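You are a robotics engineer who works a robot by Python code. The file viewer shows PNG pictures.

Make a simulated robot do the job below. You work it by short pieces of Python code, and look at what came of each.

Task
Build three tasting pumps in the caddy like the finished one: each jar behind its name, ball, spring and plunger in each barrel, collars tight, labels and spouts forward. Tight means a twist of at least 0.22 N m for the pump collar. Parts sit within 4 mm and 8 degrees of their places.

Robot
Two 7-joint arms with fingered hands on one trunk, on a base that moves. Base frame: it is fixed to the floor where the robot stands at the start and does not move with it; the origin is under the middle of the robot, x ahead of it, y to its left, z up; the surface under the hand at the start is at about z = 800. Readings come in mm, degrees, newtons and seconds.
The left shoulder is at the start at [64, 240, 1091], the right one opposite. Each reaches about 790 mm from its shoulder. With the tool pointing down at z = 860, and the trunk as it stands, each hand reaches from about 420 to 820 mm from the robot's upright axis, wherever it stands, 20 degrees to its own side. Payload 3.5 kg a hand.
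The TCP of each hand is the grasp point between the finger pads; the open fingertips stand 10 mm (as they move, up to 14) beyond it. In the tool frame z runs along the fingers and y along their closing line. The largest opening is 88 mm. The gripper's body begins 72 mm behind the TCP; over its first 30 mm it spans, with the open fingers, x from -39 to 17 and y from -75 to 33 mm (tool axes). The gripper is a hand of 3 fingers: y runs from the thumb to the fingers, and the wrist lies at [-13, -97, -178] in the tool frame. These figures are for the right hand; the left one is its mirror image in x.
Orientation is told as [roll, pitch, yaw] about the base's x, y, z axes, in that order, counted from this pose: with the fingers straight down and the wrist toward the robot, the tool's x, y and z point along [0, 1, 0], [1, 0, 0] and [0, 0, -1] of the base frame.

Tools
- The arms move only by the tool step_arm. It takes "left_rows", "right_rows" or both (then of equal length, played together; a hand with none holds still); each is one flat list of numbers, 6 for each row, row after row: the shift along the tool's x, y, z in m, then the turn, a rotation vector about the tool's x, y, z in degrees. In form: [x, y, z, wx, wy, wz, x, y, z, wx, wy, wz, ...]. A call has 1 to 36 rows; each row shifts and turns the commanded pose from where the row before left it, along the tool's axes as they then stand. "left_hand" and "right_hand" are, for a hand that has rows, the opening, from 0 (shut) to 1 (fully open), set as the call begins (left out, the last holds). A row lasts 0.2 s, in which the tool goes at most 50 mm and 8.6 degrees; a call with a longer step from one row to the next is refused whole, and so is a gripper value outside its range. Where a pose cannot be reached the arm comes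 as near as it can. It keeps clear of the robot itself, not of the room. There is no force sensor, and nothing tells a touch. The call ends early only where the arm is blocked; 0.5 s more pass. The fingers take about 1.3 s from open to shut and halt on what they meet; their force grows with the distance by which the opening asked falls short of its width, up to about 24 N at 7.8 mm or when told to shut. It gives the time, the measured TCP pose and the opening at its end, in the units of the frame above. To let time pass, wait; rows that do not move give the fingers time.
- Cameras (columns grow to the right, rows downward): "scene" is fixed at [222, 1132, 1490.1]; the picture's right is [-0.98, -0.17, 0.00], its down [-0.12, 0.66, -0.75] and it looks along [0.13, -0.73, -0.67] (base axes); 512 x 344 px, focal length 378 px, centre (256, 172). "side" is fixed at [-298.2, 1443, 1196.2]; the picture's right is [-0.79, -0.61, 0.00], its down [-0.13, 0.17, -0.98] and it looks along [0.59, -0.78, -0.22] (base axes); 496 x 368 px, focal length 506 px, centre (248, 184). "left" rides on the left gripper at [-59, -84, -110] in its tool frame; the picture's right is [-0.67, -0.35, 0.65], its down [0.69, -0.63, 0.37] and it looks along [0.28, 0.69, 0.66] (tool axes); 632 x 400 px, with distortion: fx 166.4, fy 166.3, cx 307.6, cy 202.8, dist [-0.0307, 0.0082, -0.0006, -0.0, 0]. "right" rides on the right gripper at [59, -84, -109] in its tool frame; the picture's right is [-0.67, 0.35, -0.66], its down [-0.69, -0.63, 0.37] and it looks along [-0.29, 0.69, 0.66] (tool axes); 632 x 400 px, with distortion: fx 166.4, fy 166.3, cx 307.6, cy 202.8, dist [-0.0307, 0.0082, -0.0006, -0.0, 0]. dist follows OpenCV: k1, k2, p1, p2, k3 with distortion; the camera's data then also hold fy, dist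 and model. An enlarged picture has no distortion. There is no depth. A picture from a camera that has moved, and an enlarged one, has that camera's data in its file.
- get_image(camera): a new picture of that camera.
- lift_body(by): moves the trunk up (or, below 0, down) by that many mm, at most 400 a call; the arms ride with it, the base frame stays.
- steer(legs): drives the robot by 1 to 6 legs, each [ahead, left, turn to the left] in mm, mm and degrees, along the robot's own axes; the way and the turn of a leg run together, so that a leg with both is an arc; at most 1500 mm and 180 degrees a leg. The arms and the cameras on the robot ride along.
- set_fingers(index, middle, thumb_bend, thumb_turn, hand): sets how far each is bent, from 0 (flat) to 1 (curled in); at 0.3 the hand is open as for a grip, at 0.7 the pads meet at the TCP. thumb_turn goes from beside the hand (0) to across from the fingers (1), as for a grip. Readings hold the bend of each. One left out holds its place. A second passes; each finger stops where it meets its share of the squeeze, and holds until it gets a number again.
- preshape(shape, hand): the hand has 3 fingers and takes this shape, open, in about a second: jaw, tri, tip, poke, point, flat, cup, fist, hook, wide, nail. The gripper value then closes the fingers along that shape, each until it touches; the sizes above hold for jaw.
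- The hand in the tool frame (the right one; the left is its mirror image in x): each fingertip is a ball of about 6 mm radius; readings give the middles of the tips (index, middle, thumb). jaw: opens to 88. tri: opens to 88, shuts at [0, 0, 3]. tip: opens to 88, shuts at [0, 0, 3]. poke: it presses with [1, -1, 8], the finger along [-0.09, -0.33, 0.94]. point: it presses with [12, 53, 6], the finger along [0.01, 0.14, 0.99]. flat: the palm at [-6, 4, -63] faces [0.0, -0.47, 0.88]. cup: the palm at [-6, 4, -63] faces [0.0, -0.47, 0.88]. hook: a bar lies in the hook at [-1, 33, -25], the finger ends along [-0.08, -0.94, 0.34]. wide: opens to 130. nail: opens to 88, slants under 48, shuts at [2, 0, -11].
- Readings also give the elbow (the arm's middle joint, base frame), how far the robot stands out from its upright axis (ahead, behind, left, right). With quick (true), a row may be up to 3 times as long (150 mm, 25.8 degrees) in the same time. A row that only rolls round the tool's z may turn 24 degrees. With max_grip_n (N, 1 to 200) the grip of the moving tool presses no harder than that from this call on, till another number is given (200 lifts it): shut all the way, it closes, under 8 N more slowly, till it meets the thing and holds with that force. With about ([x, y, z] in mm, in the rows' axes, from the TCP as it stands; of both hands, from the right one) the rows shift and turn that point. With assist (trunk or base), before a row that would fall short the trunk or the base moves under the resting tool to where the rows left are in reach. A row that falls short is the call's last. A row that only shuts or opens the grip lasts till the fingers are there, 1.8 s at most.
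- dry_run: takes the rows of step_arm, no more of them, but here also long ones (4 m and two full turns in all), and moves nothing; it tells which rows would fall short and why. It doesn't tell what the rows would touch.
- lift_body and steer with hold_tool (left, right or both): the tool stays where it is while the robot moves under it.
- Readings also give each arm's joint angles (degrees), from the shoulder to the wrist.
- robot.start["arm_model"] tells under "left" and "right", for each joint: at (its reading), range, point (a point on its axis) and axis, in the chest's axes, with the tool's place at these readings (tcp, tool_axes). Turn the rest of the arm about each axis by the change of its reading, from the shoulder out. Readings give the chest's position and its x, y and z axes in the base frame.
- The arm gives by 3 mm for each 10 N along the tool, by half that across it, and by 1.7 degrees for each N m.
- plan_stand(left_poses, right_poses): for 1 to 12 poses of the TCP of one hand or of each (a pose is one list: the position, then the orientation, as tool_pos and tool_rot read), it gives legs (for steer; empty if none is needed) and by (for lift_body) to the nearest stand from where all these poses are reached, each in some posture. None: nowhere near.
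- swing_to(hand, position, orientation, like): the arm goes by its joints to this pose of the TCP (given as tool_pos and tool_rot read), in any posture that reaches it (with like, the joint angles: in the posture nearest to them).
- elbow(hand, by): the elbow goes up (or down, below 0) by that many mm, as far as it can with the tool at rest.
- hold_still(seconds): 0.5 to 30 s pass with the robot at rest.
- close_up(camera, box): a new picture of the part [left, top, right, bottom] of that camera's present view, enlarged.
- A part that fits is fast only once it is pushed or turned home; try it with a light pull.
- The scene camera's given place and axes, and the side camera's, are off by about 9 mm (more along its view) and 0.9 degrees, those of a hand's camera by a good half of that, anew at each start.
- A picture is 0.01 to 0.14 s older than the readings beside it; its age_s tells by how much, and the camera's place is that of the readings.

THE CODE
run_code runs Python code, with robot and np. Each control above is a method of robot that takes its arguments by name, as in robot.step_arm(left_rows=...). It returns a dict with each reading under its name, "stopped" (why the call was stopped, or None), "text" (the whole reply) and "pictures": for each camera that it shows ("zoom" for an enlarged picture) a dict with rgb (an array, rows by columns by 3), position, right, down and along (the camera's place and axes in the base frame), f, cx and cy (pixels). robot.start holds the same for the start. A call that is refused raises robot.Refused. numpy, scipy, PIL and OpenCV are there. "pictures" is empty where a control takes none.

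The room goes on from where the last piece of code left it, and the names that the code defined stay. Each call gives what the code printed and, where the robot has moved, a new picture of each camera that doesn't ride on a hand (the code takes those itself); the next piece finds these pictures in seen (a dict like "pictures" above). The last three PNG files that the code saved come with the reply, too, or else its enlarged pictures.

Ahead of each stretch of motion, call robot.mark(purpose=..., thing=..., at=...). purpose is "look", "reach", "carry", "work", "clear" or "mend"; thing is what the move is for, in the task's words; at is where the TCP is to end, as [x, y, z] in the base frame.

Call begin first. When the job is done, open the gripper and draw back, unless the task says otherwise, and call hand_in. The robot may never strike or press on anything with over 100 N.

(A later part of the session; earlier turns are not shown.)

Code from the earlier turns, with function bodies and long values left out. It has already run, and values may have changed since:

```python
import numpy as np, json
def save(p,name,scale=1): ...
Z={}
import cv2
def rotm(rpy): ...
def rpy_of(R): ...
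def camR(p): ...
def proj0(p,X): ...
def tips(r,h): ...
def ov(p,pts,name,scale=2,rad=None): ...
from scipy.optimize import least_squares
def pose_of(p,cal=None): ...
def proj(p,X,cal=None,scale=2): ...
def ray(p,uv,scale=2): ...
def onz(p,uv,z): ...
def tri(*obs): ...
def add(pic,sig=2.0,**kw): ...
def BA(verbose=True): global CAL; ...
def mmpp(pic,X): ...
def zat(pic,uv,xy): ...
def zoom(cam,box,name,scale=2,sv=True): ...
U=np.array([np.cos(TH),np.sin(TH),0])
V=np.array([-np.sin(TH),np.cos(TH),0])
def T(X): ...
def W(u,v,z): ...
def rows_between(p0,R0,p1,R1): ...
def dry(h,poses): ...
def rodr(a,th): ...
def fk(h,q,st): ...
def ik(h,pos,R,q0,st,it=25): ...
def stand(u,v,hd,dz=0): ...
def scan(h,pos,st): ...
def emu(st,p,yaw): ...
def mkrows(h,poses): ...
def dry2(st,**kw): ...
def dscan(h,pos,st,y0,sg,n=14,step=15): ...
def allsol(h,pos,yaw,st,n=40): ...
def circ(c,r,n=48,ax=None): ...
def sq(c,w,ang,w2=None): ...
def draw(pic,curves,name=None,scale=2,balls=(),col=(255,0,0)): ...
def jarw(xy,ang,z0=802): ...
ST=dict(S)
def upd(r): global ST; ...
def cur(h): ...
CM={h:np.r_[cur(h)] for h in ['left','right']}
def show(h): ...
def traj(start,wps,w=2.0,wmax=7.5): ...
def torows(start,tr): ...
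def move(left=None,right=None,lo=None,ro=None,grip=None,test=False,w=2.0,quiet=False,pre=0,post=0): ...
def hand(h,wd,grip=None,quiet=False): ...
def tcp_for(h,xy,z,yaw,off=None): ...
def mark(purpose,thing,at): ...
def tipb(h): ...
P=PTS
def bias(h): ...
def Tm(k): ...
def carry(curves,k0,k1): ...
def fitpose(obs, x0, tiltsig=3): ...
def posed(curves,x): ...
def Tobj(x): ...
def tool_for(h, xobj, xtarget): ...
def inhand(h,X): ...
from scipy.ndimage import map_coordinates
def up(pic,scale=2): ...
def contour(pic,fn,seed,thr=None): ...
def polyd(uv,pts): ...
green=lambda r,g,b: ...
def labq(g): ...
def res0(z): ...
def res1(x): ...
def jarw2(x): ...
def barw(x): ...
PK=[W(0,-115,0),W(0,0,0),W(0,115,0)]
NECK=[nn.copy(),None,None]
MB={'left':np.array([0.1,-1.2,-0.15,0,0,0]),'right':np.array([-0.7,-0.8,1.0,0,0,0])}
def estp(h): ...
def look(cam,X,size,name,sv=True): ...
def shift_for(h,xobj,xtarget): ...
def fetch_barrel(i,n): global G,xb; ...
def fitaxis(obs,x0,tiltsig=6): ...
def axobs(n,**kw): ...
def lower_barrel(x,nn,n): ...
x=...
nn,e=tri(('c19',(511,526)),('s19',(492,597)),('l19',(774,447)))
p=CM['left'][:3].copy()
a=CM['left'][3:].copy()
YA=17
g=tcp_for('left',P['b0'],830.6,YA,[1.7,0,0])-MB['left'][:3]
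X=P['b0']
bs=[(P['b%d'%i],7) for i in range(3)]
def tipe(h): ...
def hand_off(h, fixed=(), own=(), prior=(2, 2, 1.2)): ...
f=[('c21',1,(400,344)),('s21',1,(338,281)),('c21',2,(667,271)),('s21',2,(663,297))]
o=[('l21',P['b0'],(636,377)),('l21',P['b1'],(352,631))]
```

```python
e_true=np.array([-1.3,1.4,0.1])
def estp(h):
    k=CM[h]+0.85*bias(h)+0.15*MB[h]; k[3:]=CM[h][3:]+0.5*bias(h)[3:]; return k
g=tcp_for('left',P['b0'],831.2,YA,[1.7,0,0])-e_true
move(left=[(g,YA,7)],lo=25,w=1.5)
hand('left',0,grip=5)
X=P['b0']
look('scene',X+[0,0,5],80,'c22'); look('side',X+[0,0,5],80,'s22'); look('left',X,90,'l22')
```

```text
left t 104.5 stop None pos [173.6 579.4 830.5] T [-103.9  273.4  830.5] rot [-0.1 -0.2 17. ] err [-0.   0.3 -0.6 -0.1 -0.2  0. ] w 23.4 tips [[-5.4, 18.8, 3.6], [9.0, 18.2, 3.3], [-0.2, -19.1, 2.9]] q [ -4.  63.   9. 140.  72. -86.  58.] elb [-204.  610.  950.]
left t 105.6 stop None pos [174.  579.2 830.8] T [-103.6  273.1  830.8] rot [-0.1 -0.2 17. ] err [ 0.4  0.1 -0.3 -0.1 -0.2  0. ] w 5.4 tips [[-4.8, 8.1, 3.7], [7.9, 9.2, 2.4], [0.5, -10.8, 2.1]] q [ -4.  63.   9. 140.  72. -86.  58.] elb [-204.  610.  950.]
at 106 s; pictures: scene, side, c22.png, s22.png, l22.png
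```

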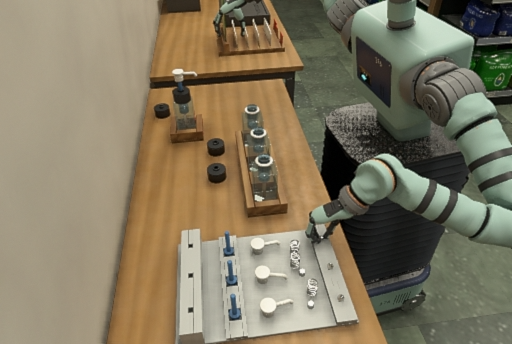

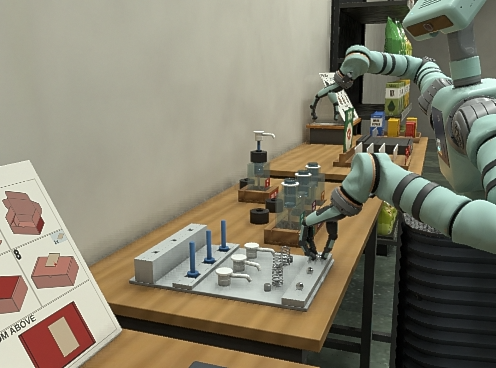

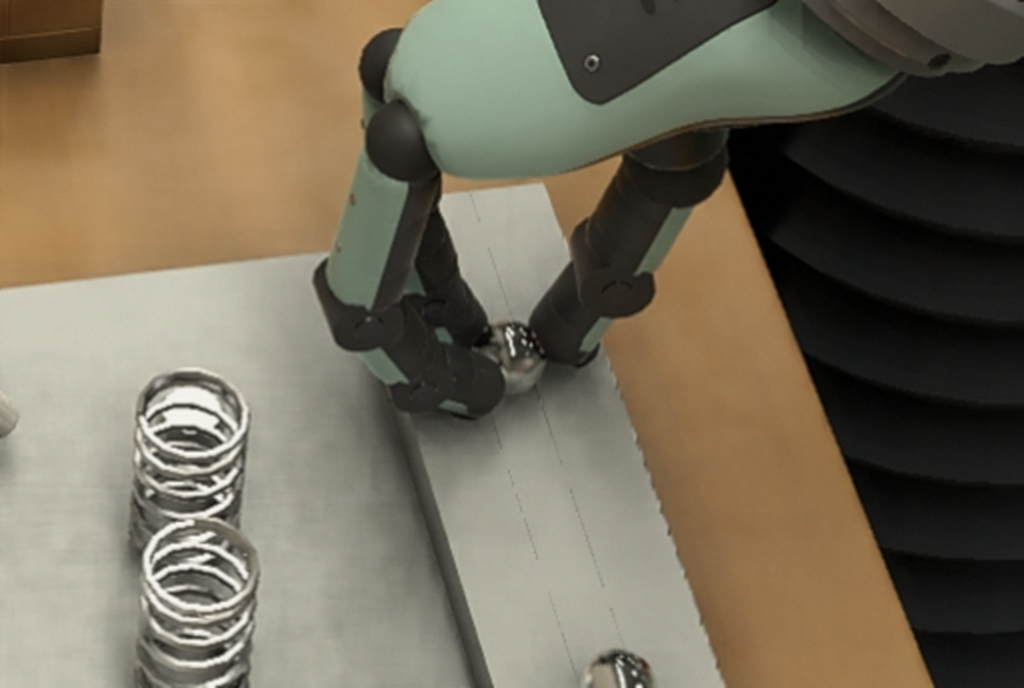

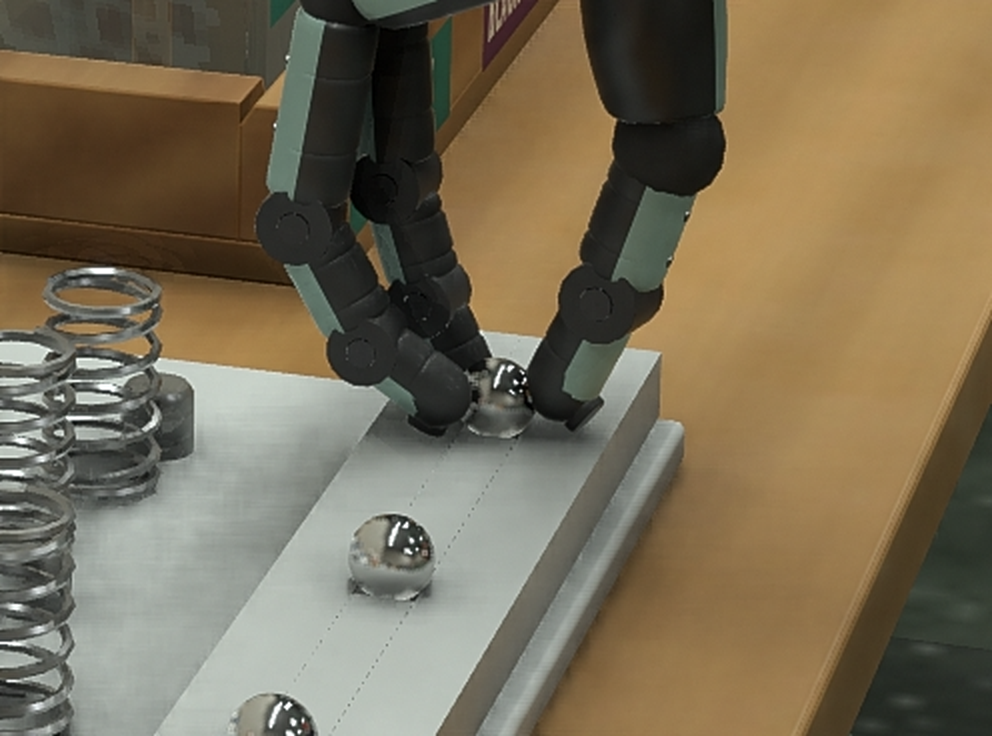

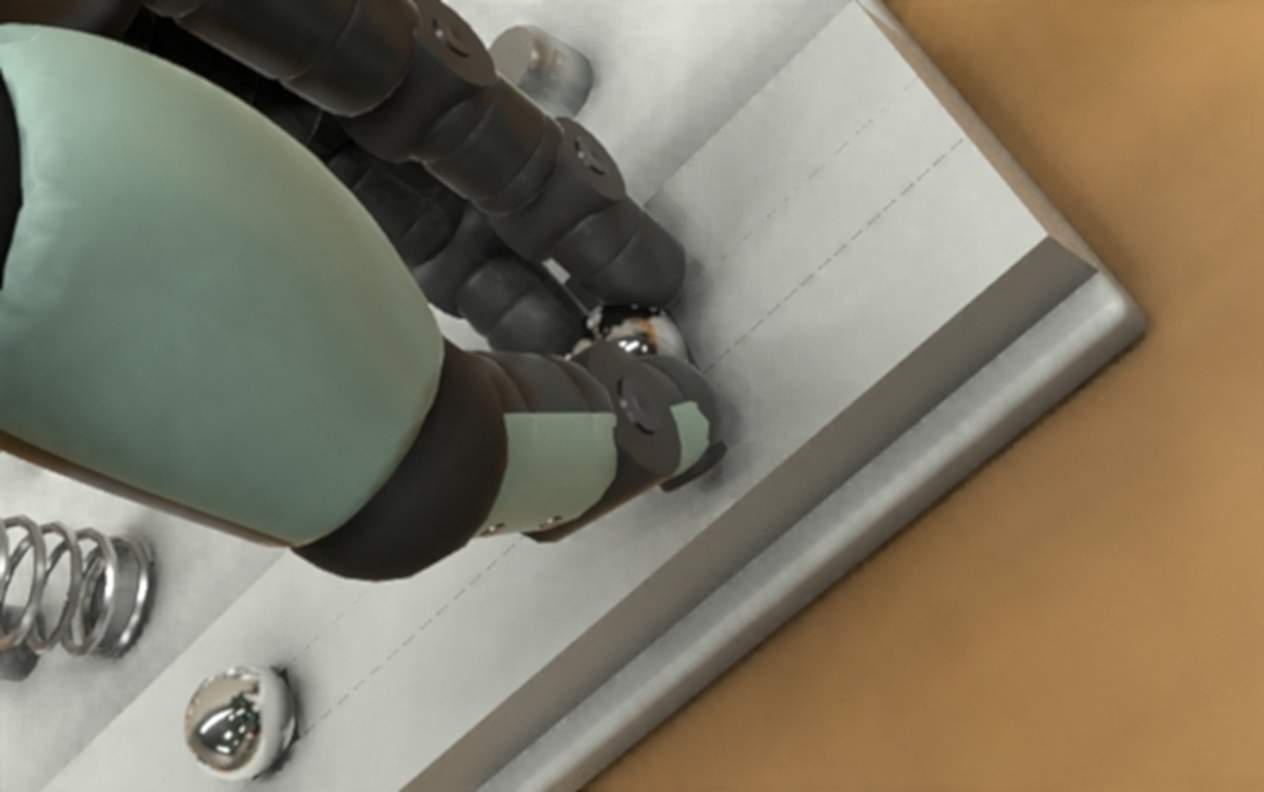

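```python
look('scene',W(0,0,945),190,'c23',sv=False); look('side',W(0,0,940),100,'s23',sv=False)
BR_=[np.r_[n[:2],935.7+1.4] for n in NECK]
def ringfit(pics,x0,r,hs,rng=7,vis=None,white=True):
    # silhouette fit of a short upright cylinder (radius r, heights hs) by the strongest edge along the normal
    x=np.array(x0,float); ims={p:cv2.GaussianBlur(up(p).astype(np.float32),(0,0),1.0) for p in pics}
    a=np.linspace(0,2*np.pi,72,endpoint=False)
    for it in range(3):
        E=[]
        for p in pics:
            pts=np.concatenate([np.c_[r*np.cos(a),r*np.sin(a),np.full(72,h)] for h in hs]); uv=proj(Z[p],pts+x)
            hull=cv2.convexHull(uv.astype(np.float32),returnPoints=False).ravel(); c=uv[hull].mean(0)
            for j,i in enumerate(hull):
                t=proj(Z[p],x+pts[i]+0.1*np.array([-pts[i][1],pts[i][0],0])/r)[0]-uv[i]; n=np.array([t[1],-t[0]])/np.linalg.norm(t); n*=np.sign(n@(uv[i]-c))
                s=np.arange(-rng,rng+.01,.5); q=uv[i]+s[:,None]*n-0.5
                prof=np.stack([map_coordinates(ims[p][...,ch],[q[:,1],q[:,0]],order=1) for ch in range(3)],1)
                gr=np.gradient(prof,axis=0); gr=(-gr.sum(1) if white is True else gr.sum(1) if white is False else np.abs(gr).sum(1))
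                m=gr.argmax()
                if gr[m]>12 and 0<m<len(s)-1: E.append((p,pts[i],n,uv[i]+s[m]*n))
        def res(z): return np.r_[[(proj(Z[p],m+z)[0]-e)@n for p,m,n,e in E],(z-x0)/np.array([3,3,1.0])]
        s=least_squares(res,x,loss='cauchy'); x=s.x; rng=max(4,rng-2)
    return x,len(E),np.median(np.abs(s.fun)).round(2)
for i in range(3):
    x,n,e=ringfit(['c23','s23'],BR_[i],20.8,[-1.4,1.4]); print(T(x),n,e); BR_[i]=x
for c in 'cs': draw(c+'23',sum([barw(np.r_[b,0,0,0])[:3] for b in BR_],[]))
```

```text
[   1.2 -114.1  938.1] 129 0.5
[ -0.9   1.1 938.2] 143 0.51
[  1.8 116.6 938.3] 132 0.54
at 106 s; pictures: c23.png, s23.png
```

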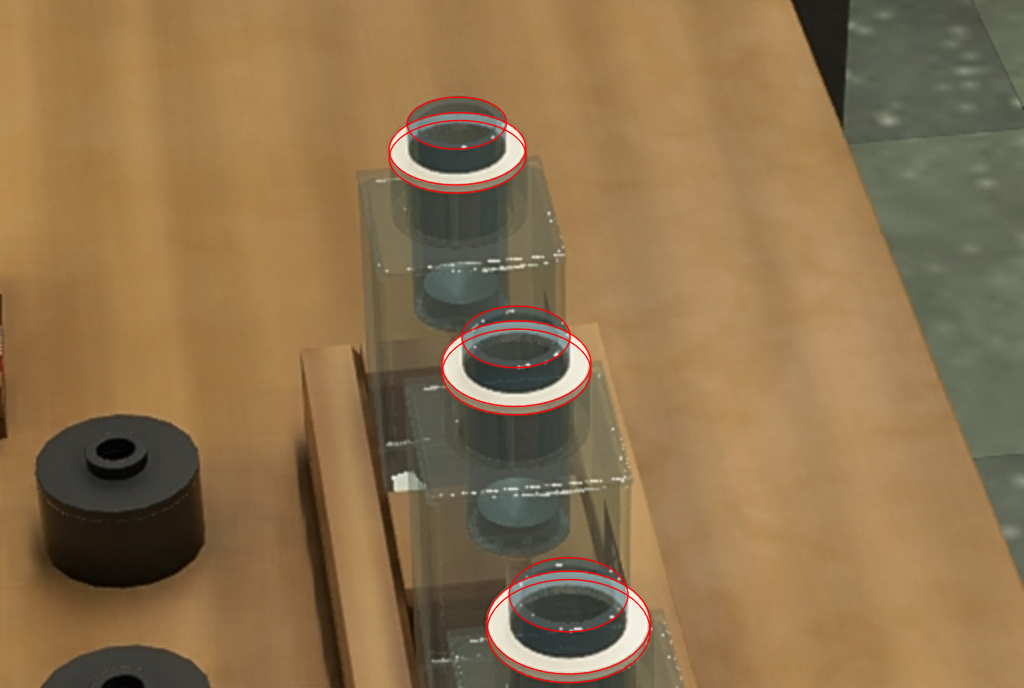

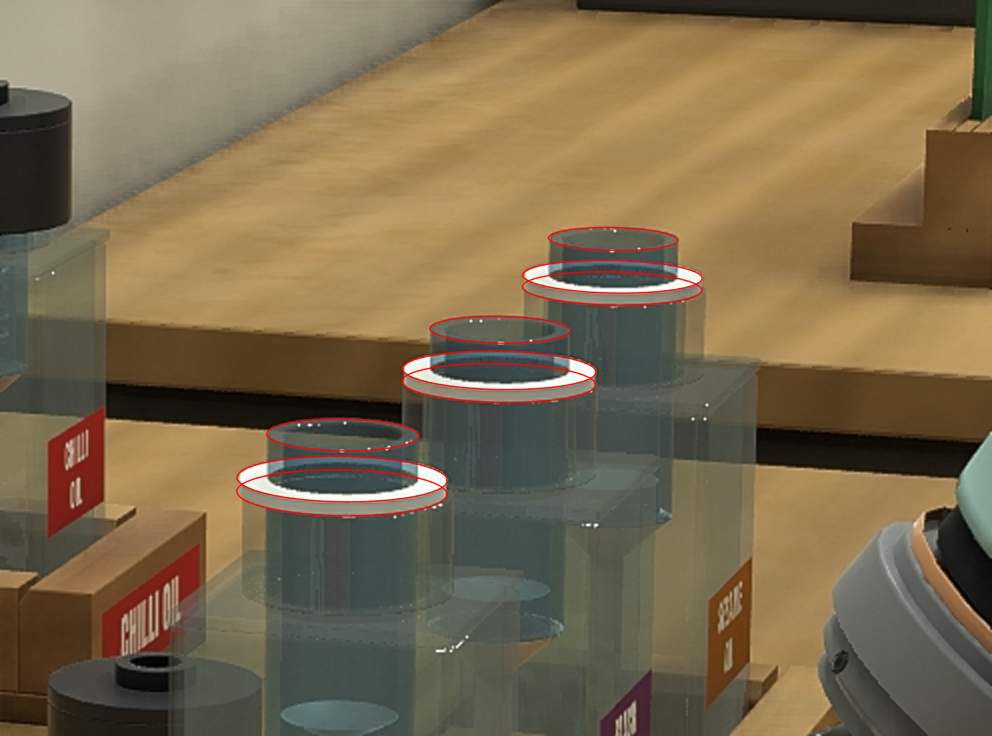

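```python
MB['left']=np.array([0.3,-1.0,0.2,0,0,0])
def carry_ball(i,n):
    k=tcp_for('left',BR_[i],961.5,YA,[1.8,-0.5,0])-MB['left'][:3]
    mark('carry','ball',k); p=CM['left'][:3].copy(); t=T(p)
    move(left=[(p+[0,0,30],YA,14),(W(-85,t[1]-35 if i<2 else 260,975),YA,36),(k+[0,0,25]+35*V-10*U,YA,40),(k+[0,0,12],YA,16),(k,YA,8)])
    X=BR_[i]+[0,0,15]
    look('scene',X,80,'c'+n,sv=False); look('side',X,80,'s'+n,sv=False); look('left',X,90,'l'+n,sv=False)
    for c in 'csl': draw(c+n,[circ(BR_[i]+[0,0,10.3],r) for r in(15,11.7)]+[np.array([BR_[i],BR_[i]+[0,0,30]])])
carry_ball(0,'24')
```

```text
left t 110.2 stop None pos [389.2 238.2 960.4] T [   3.5 -115.6  960.4] rot [-0.1  0.1 16.9] err [ 1.9 -0.2 -0.9 -0.1  0.1 -0.1] w 0.2 tips [[-5.2, 2.6, 3.0], [9.0, 1.3, 3.3], [0.1, -5.3, 2.2]] q [  94.   23.  -60.  112.  101. -135.  140.] elb [ 222.  493. 1077.]
at 110 s; pictures: scene, side, c24.png, s24.png, l24.png
```

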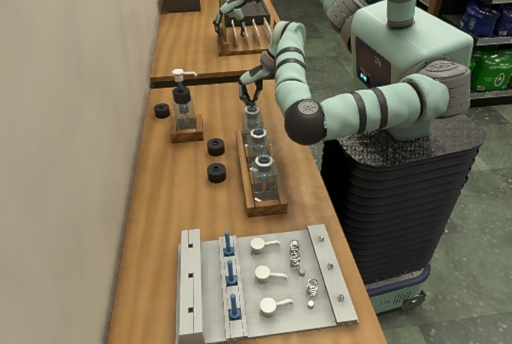

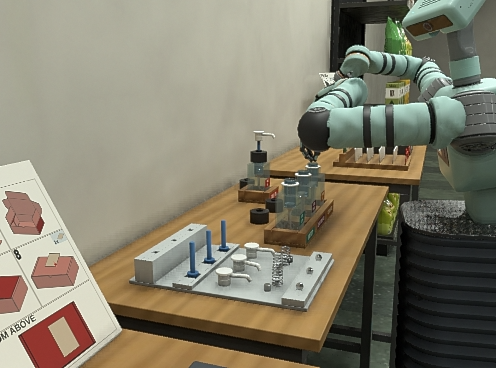

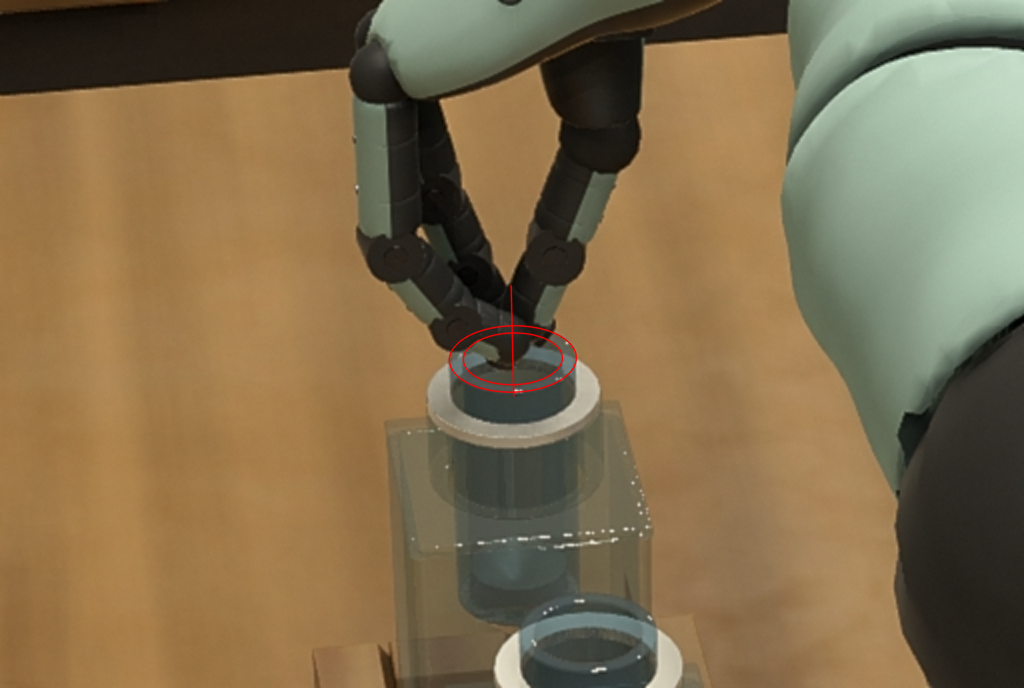

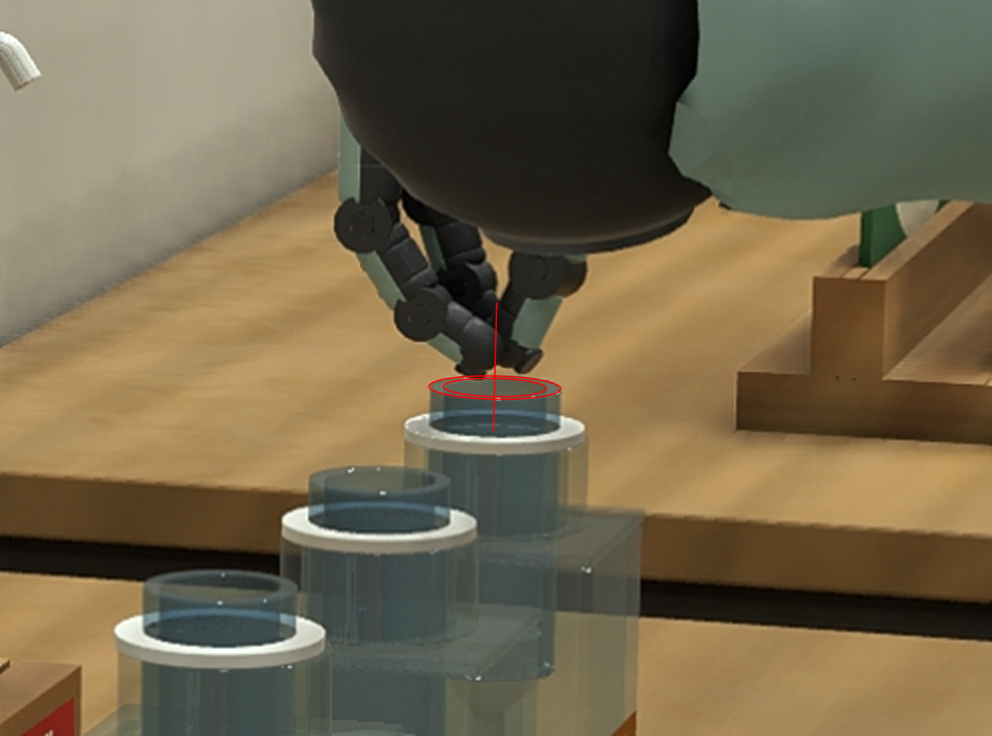

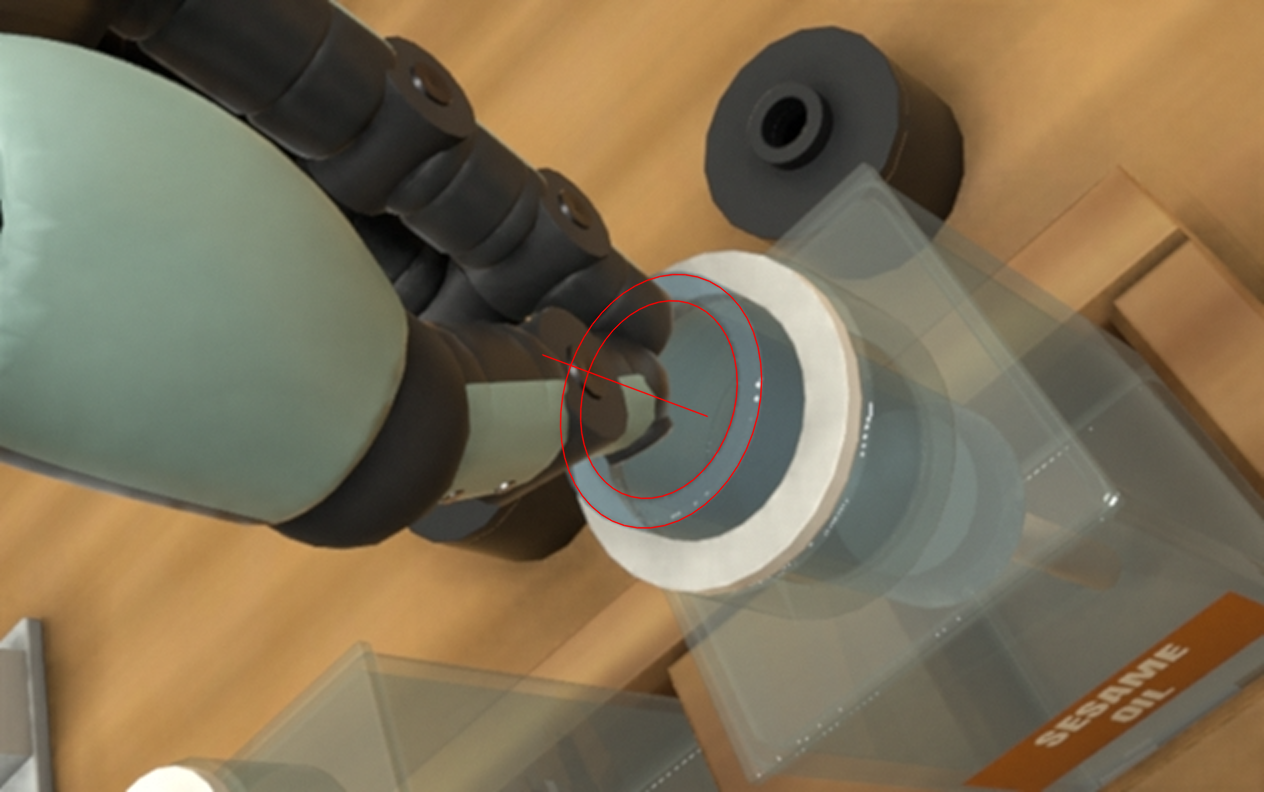

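```python
look('scene',P['b1']+30*U,170,'c25',sv=False); look('side',P['b1'],110,'s25',sv=False)
for c in 'cs': draw(c+'25',[],balls=bs)
```

```text
at 110 s; pictures: c25.png, s25.png
```

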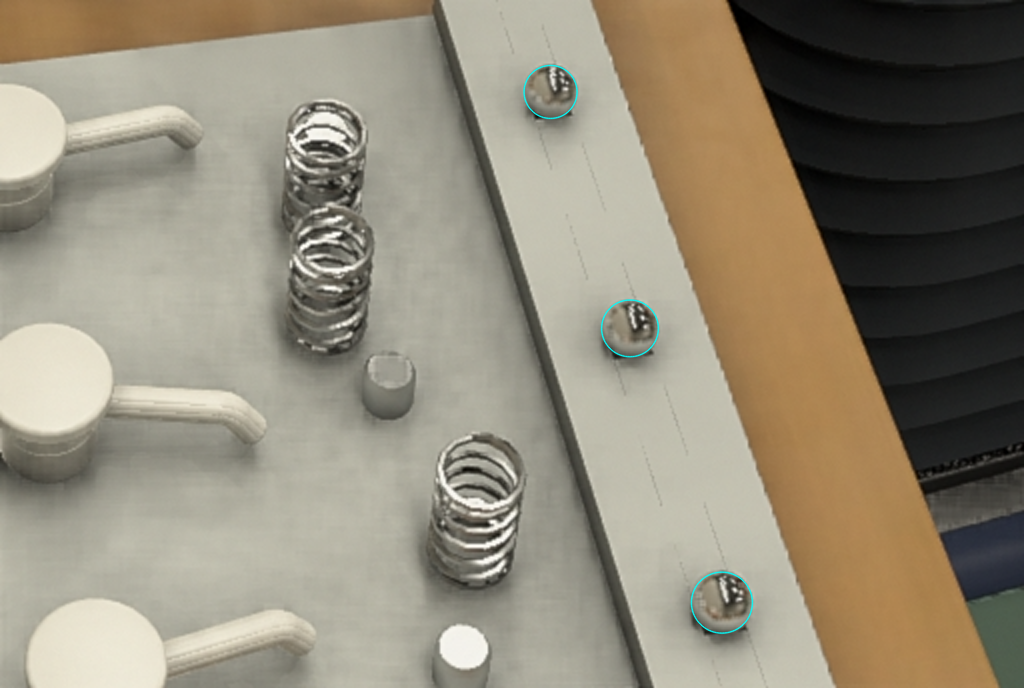

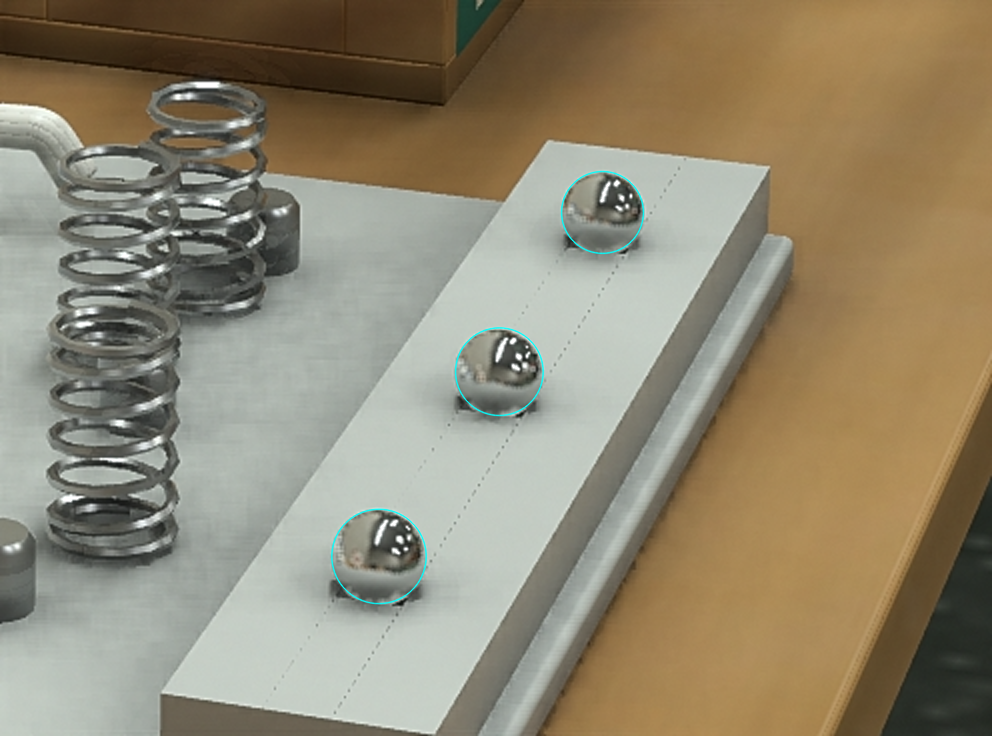

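```python
p=CM['left'][:3].copy()
g=tcp_for('left',P['b0'],828.6,YA,[1.5,-0.3,0])-np.array([-0.9,1.1,-0.3])
mark('mend','ball',g)
move(left=[(p+[0,0,22]+10*V,YA,14),(W(-70,150,985),YA,40),(g+[0,0,70],YA,34),(g+[0,0,18],YA,18),(g,YA,6)],lo=24)
X=P['b0']
look('scene',X+[0,0,5],80,'c26',sv=False); look('side',X+[0,0,5],80,'s26',sv=False); look('left',X,90,'l26',sv=False)
for c in 'csl': draw(c+'26',[],balls=bs+tipe('left'))
```

```text
21 rows; ['left hand would fall short: row 9, 10, 11, 12, 13, 15 (row 9: joint 4, 6 at its end (1 is at the shoulder); short by 10.0 mm and 0.0 degrees; another posture of the arm reaches the last pose; with assist the robot looks for a place from which the rows are in reach)', 'left fingertips at the last pose, as now bent (base frame): [[178.0, 575.0, 825.0], [173.0, 588.0, 825.0], [170.0, 578.0, 826.0]]']
Traceback (most recent call last):
  File "code63", line 5, in <module>
    move(left=[(p+[0,0,22]+10*V,YA,14),(W(-70,150,985),YA,40),(g+[0,0,70],YA,34),(g+[0,0,18],YA,18),(g,YA,6)],lo=24)
    ~~~~^^^^^^^^^^^^^^^^^^^^^^^^^^^^^^^^^^^^^^^^^^^^^^^^^^^^^^^^^^^^^^^^^^^^^^^^^^^^^^^^^^^^^^^^^^^^^^^^^^^^^^^^^^^^
  File "code23", line 40, in move
    raise RuntimeError('not in reach')
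RuntimeError: not in reach
at 110 s; pictures: scene, side
```

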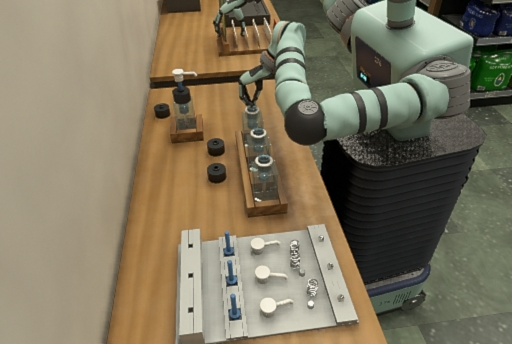

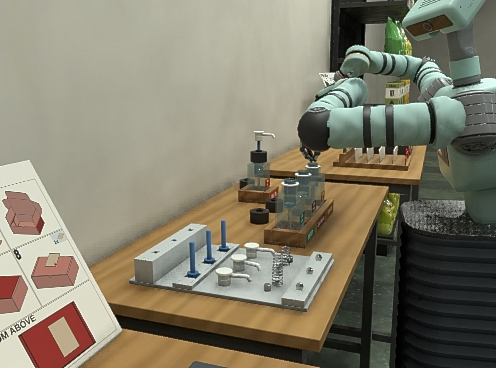

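```python
move(left=[(p+[0,0,22]+10*V,YA,14),(W(0,190,985),YA,40),(g+[0,0,70]+8*U,YA,34),(g+[0,0,18],YA,18),(g,YA,6)],lo=24)
X=P['b0']
look('scene',X+[0,0,5],80,'c26',sv=False); look('side',X+[0,0,5],80,'s26',sv=False); look('left',X,90,'l26',sv=False)
for c in 'csl': draw(c+'26',[],balls=bs+tipe('left'))
```

```text
left t 114.8 stop None pos [173.  578.7 829.6] T [-104.7  272.9  829.6] rot [ 0.  -0.1 17.1] err [-0.5 -0.9  0.7  0.  -0.1  0.1] w 22.7 tips [[-5.3, 18.1, 3.1], [10.4, 16.5, 3.7], [-0.1, -18.6, 2.8]] q [   1.   43.   15.  140.   76. -106.   51.] elb [-177.  555.  871.]
at 115 s; pictures: scene, side, c26.png, s26.png, l26.png
```

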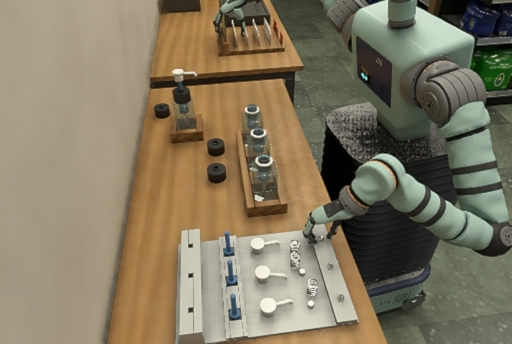

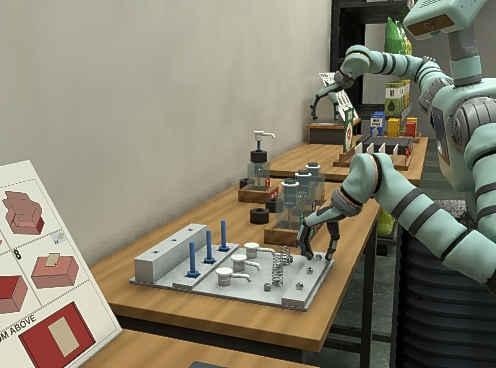

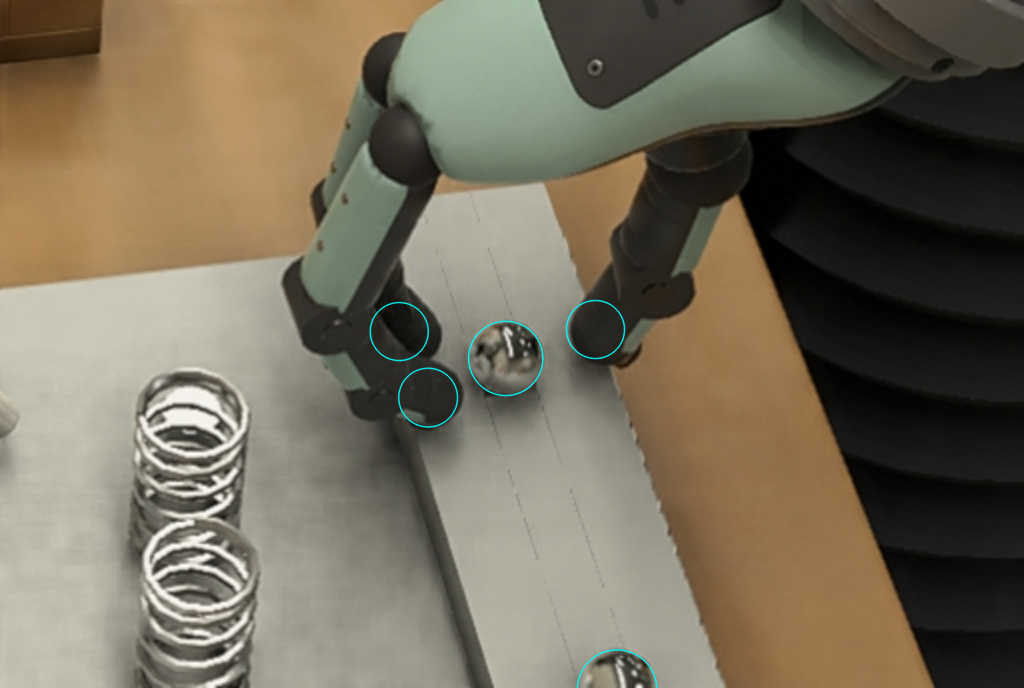

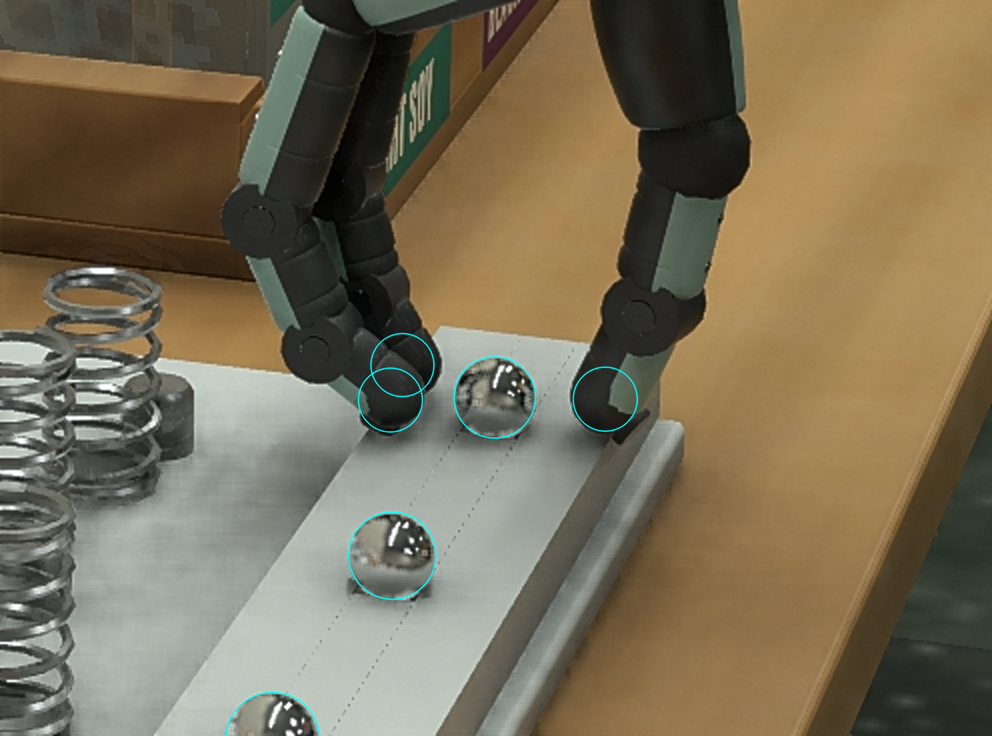

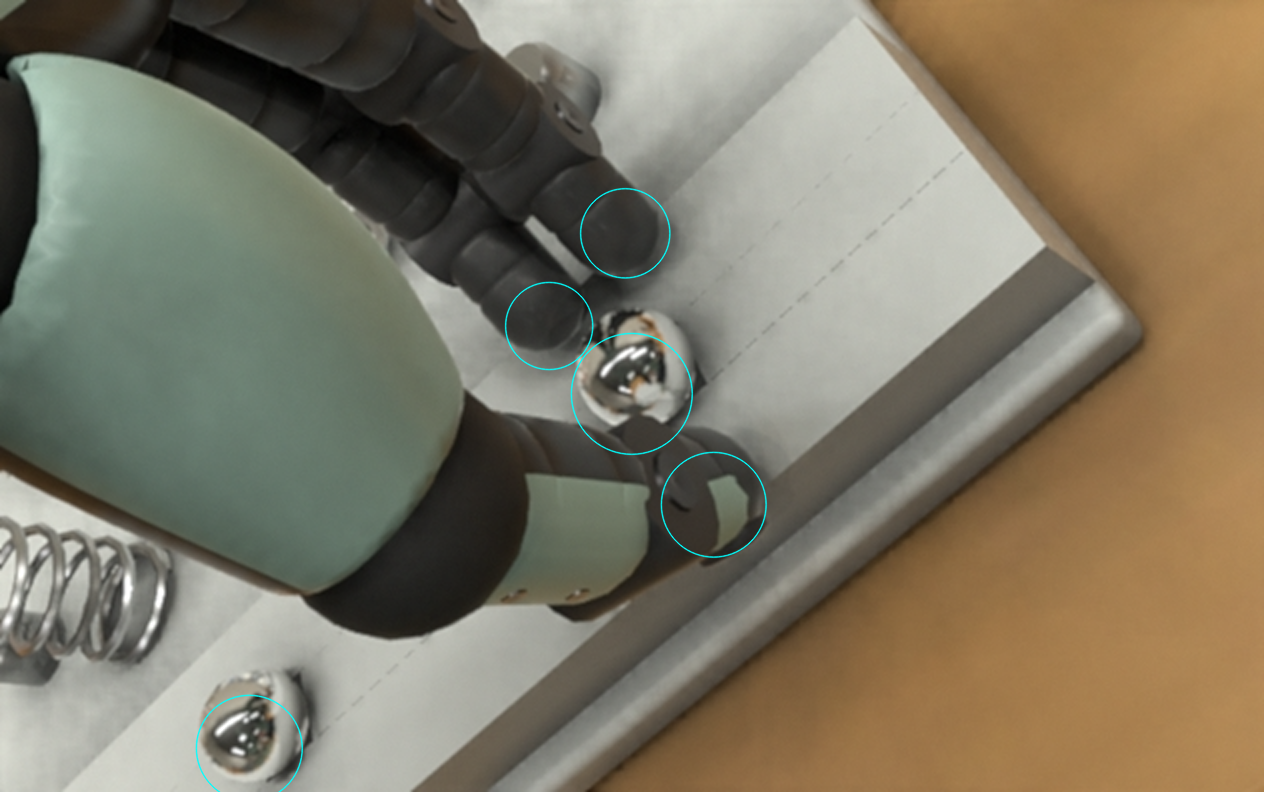

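```python
hand('left',0,grip=5)
look('scene',X+[0,0,5],80,'c27',sv=False); look('side',X+[0,0,5],80,'s27',sv=False); look('left',X,90,'l27',sv=False)
for c in 'csl': draw(c+'27',[],balls=bs)
```

```text
left t 115.7 stop None pos [175.6 578.6 831.6] T [-102.2  272.1  831.6] rot [-0.1 -0.2 17.1] err [ 2.1 -1.   2.7 -0.1 -0.2  0.1] w 12.4 tips [[-4.9, 11.2, 3.3], [10.0, 7.8, 3.1], [-0.2, -15.7, 1.9]] q [   1.   43.   15.  140.   77. -106.   51.] elb [-178.  558.  870.]
at 116 s; pictures: scene, side, c27.png, s27.png, l27.png
```

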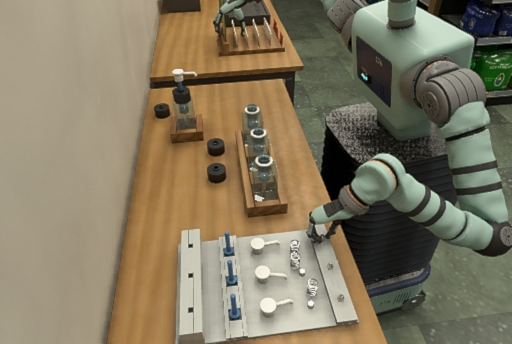

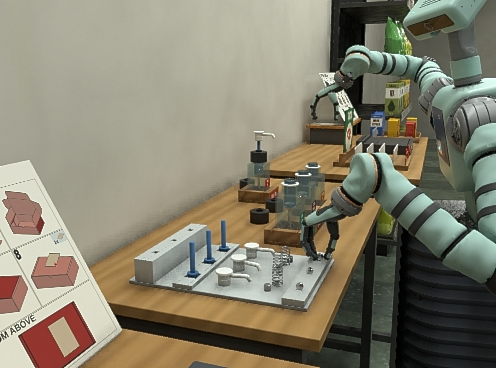

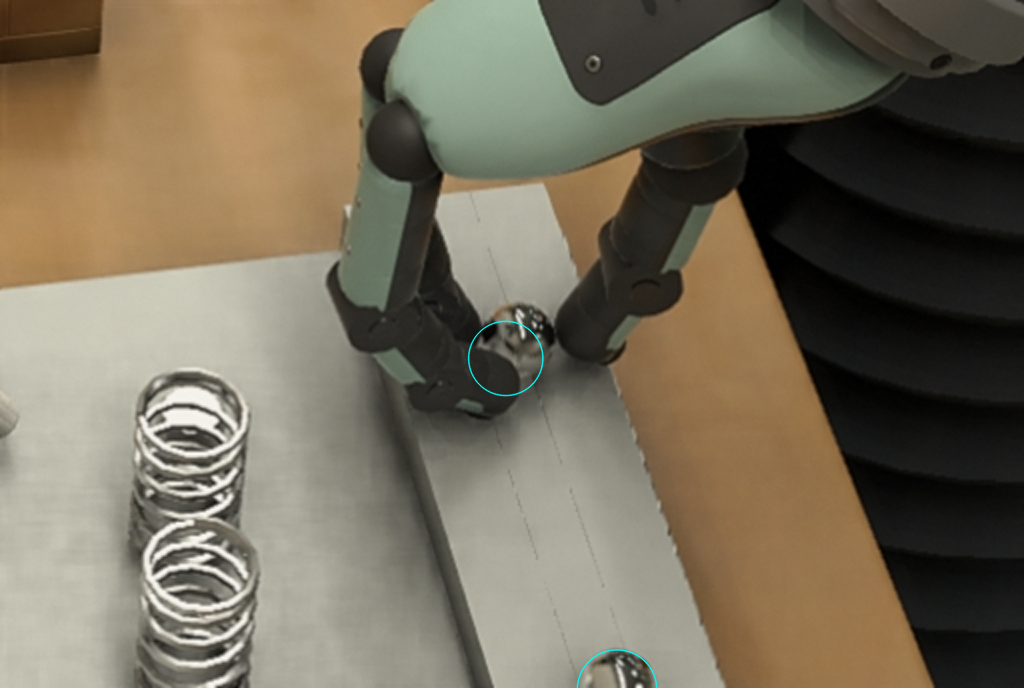

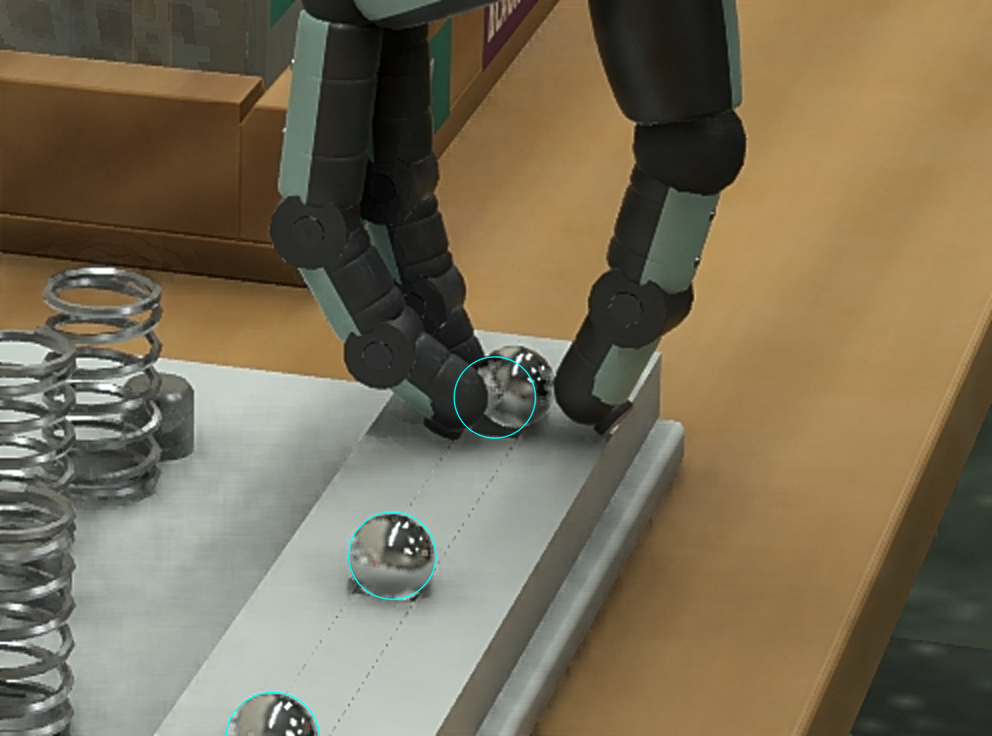

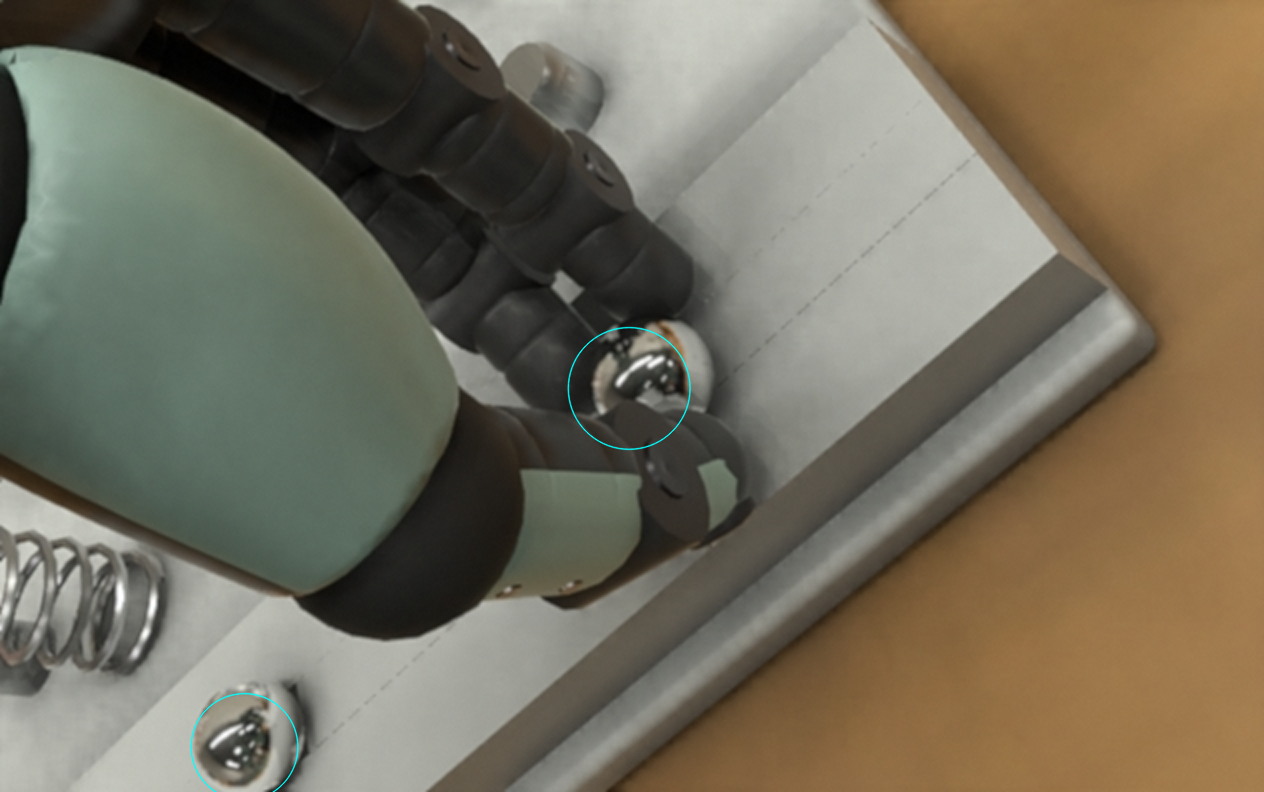

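```python
move(left=[(CM['left'][:3]+[0,0,2.2],YA,2)],w=1,post=2)
look('scene',X+[0,0,5],80,'c28',sv=False); look('side',X+[0,0,5],80,'s28',sv=False); look('left',X,90,'l28',sv=False)
for c in 'csl': draw(c+'28',[],balls=bs)
```

```text
left t 117.5 stop None pos [174.  580.1 831.5] T [-103.3  274.   831.5] rot [-0.1  0.  17.1] err [ 0.5  0.5  0.4 -0.1  0.   0.1] w 5.8 tips [[-4.8, 5.8, 3.9], [9.3, 2.4, 3.4], [0.2, -15.2, 1.4]] q [   1.   43.   15.  140.   77. -106.   51.] elb [-176.  556.  869.]
at 118 s; pictures: scene, side, c28.png, s28.png, l28.png
```

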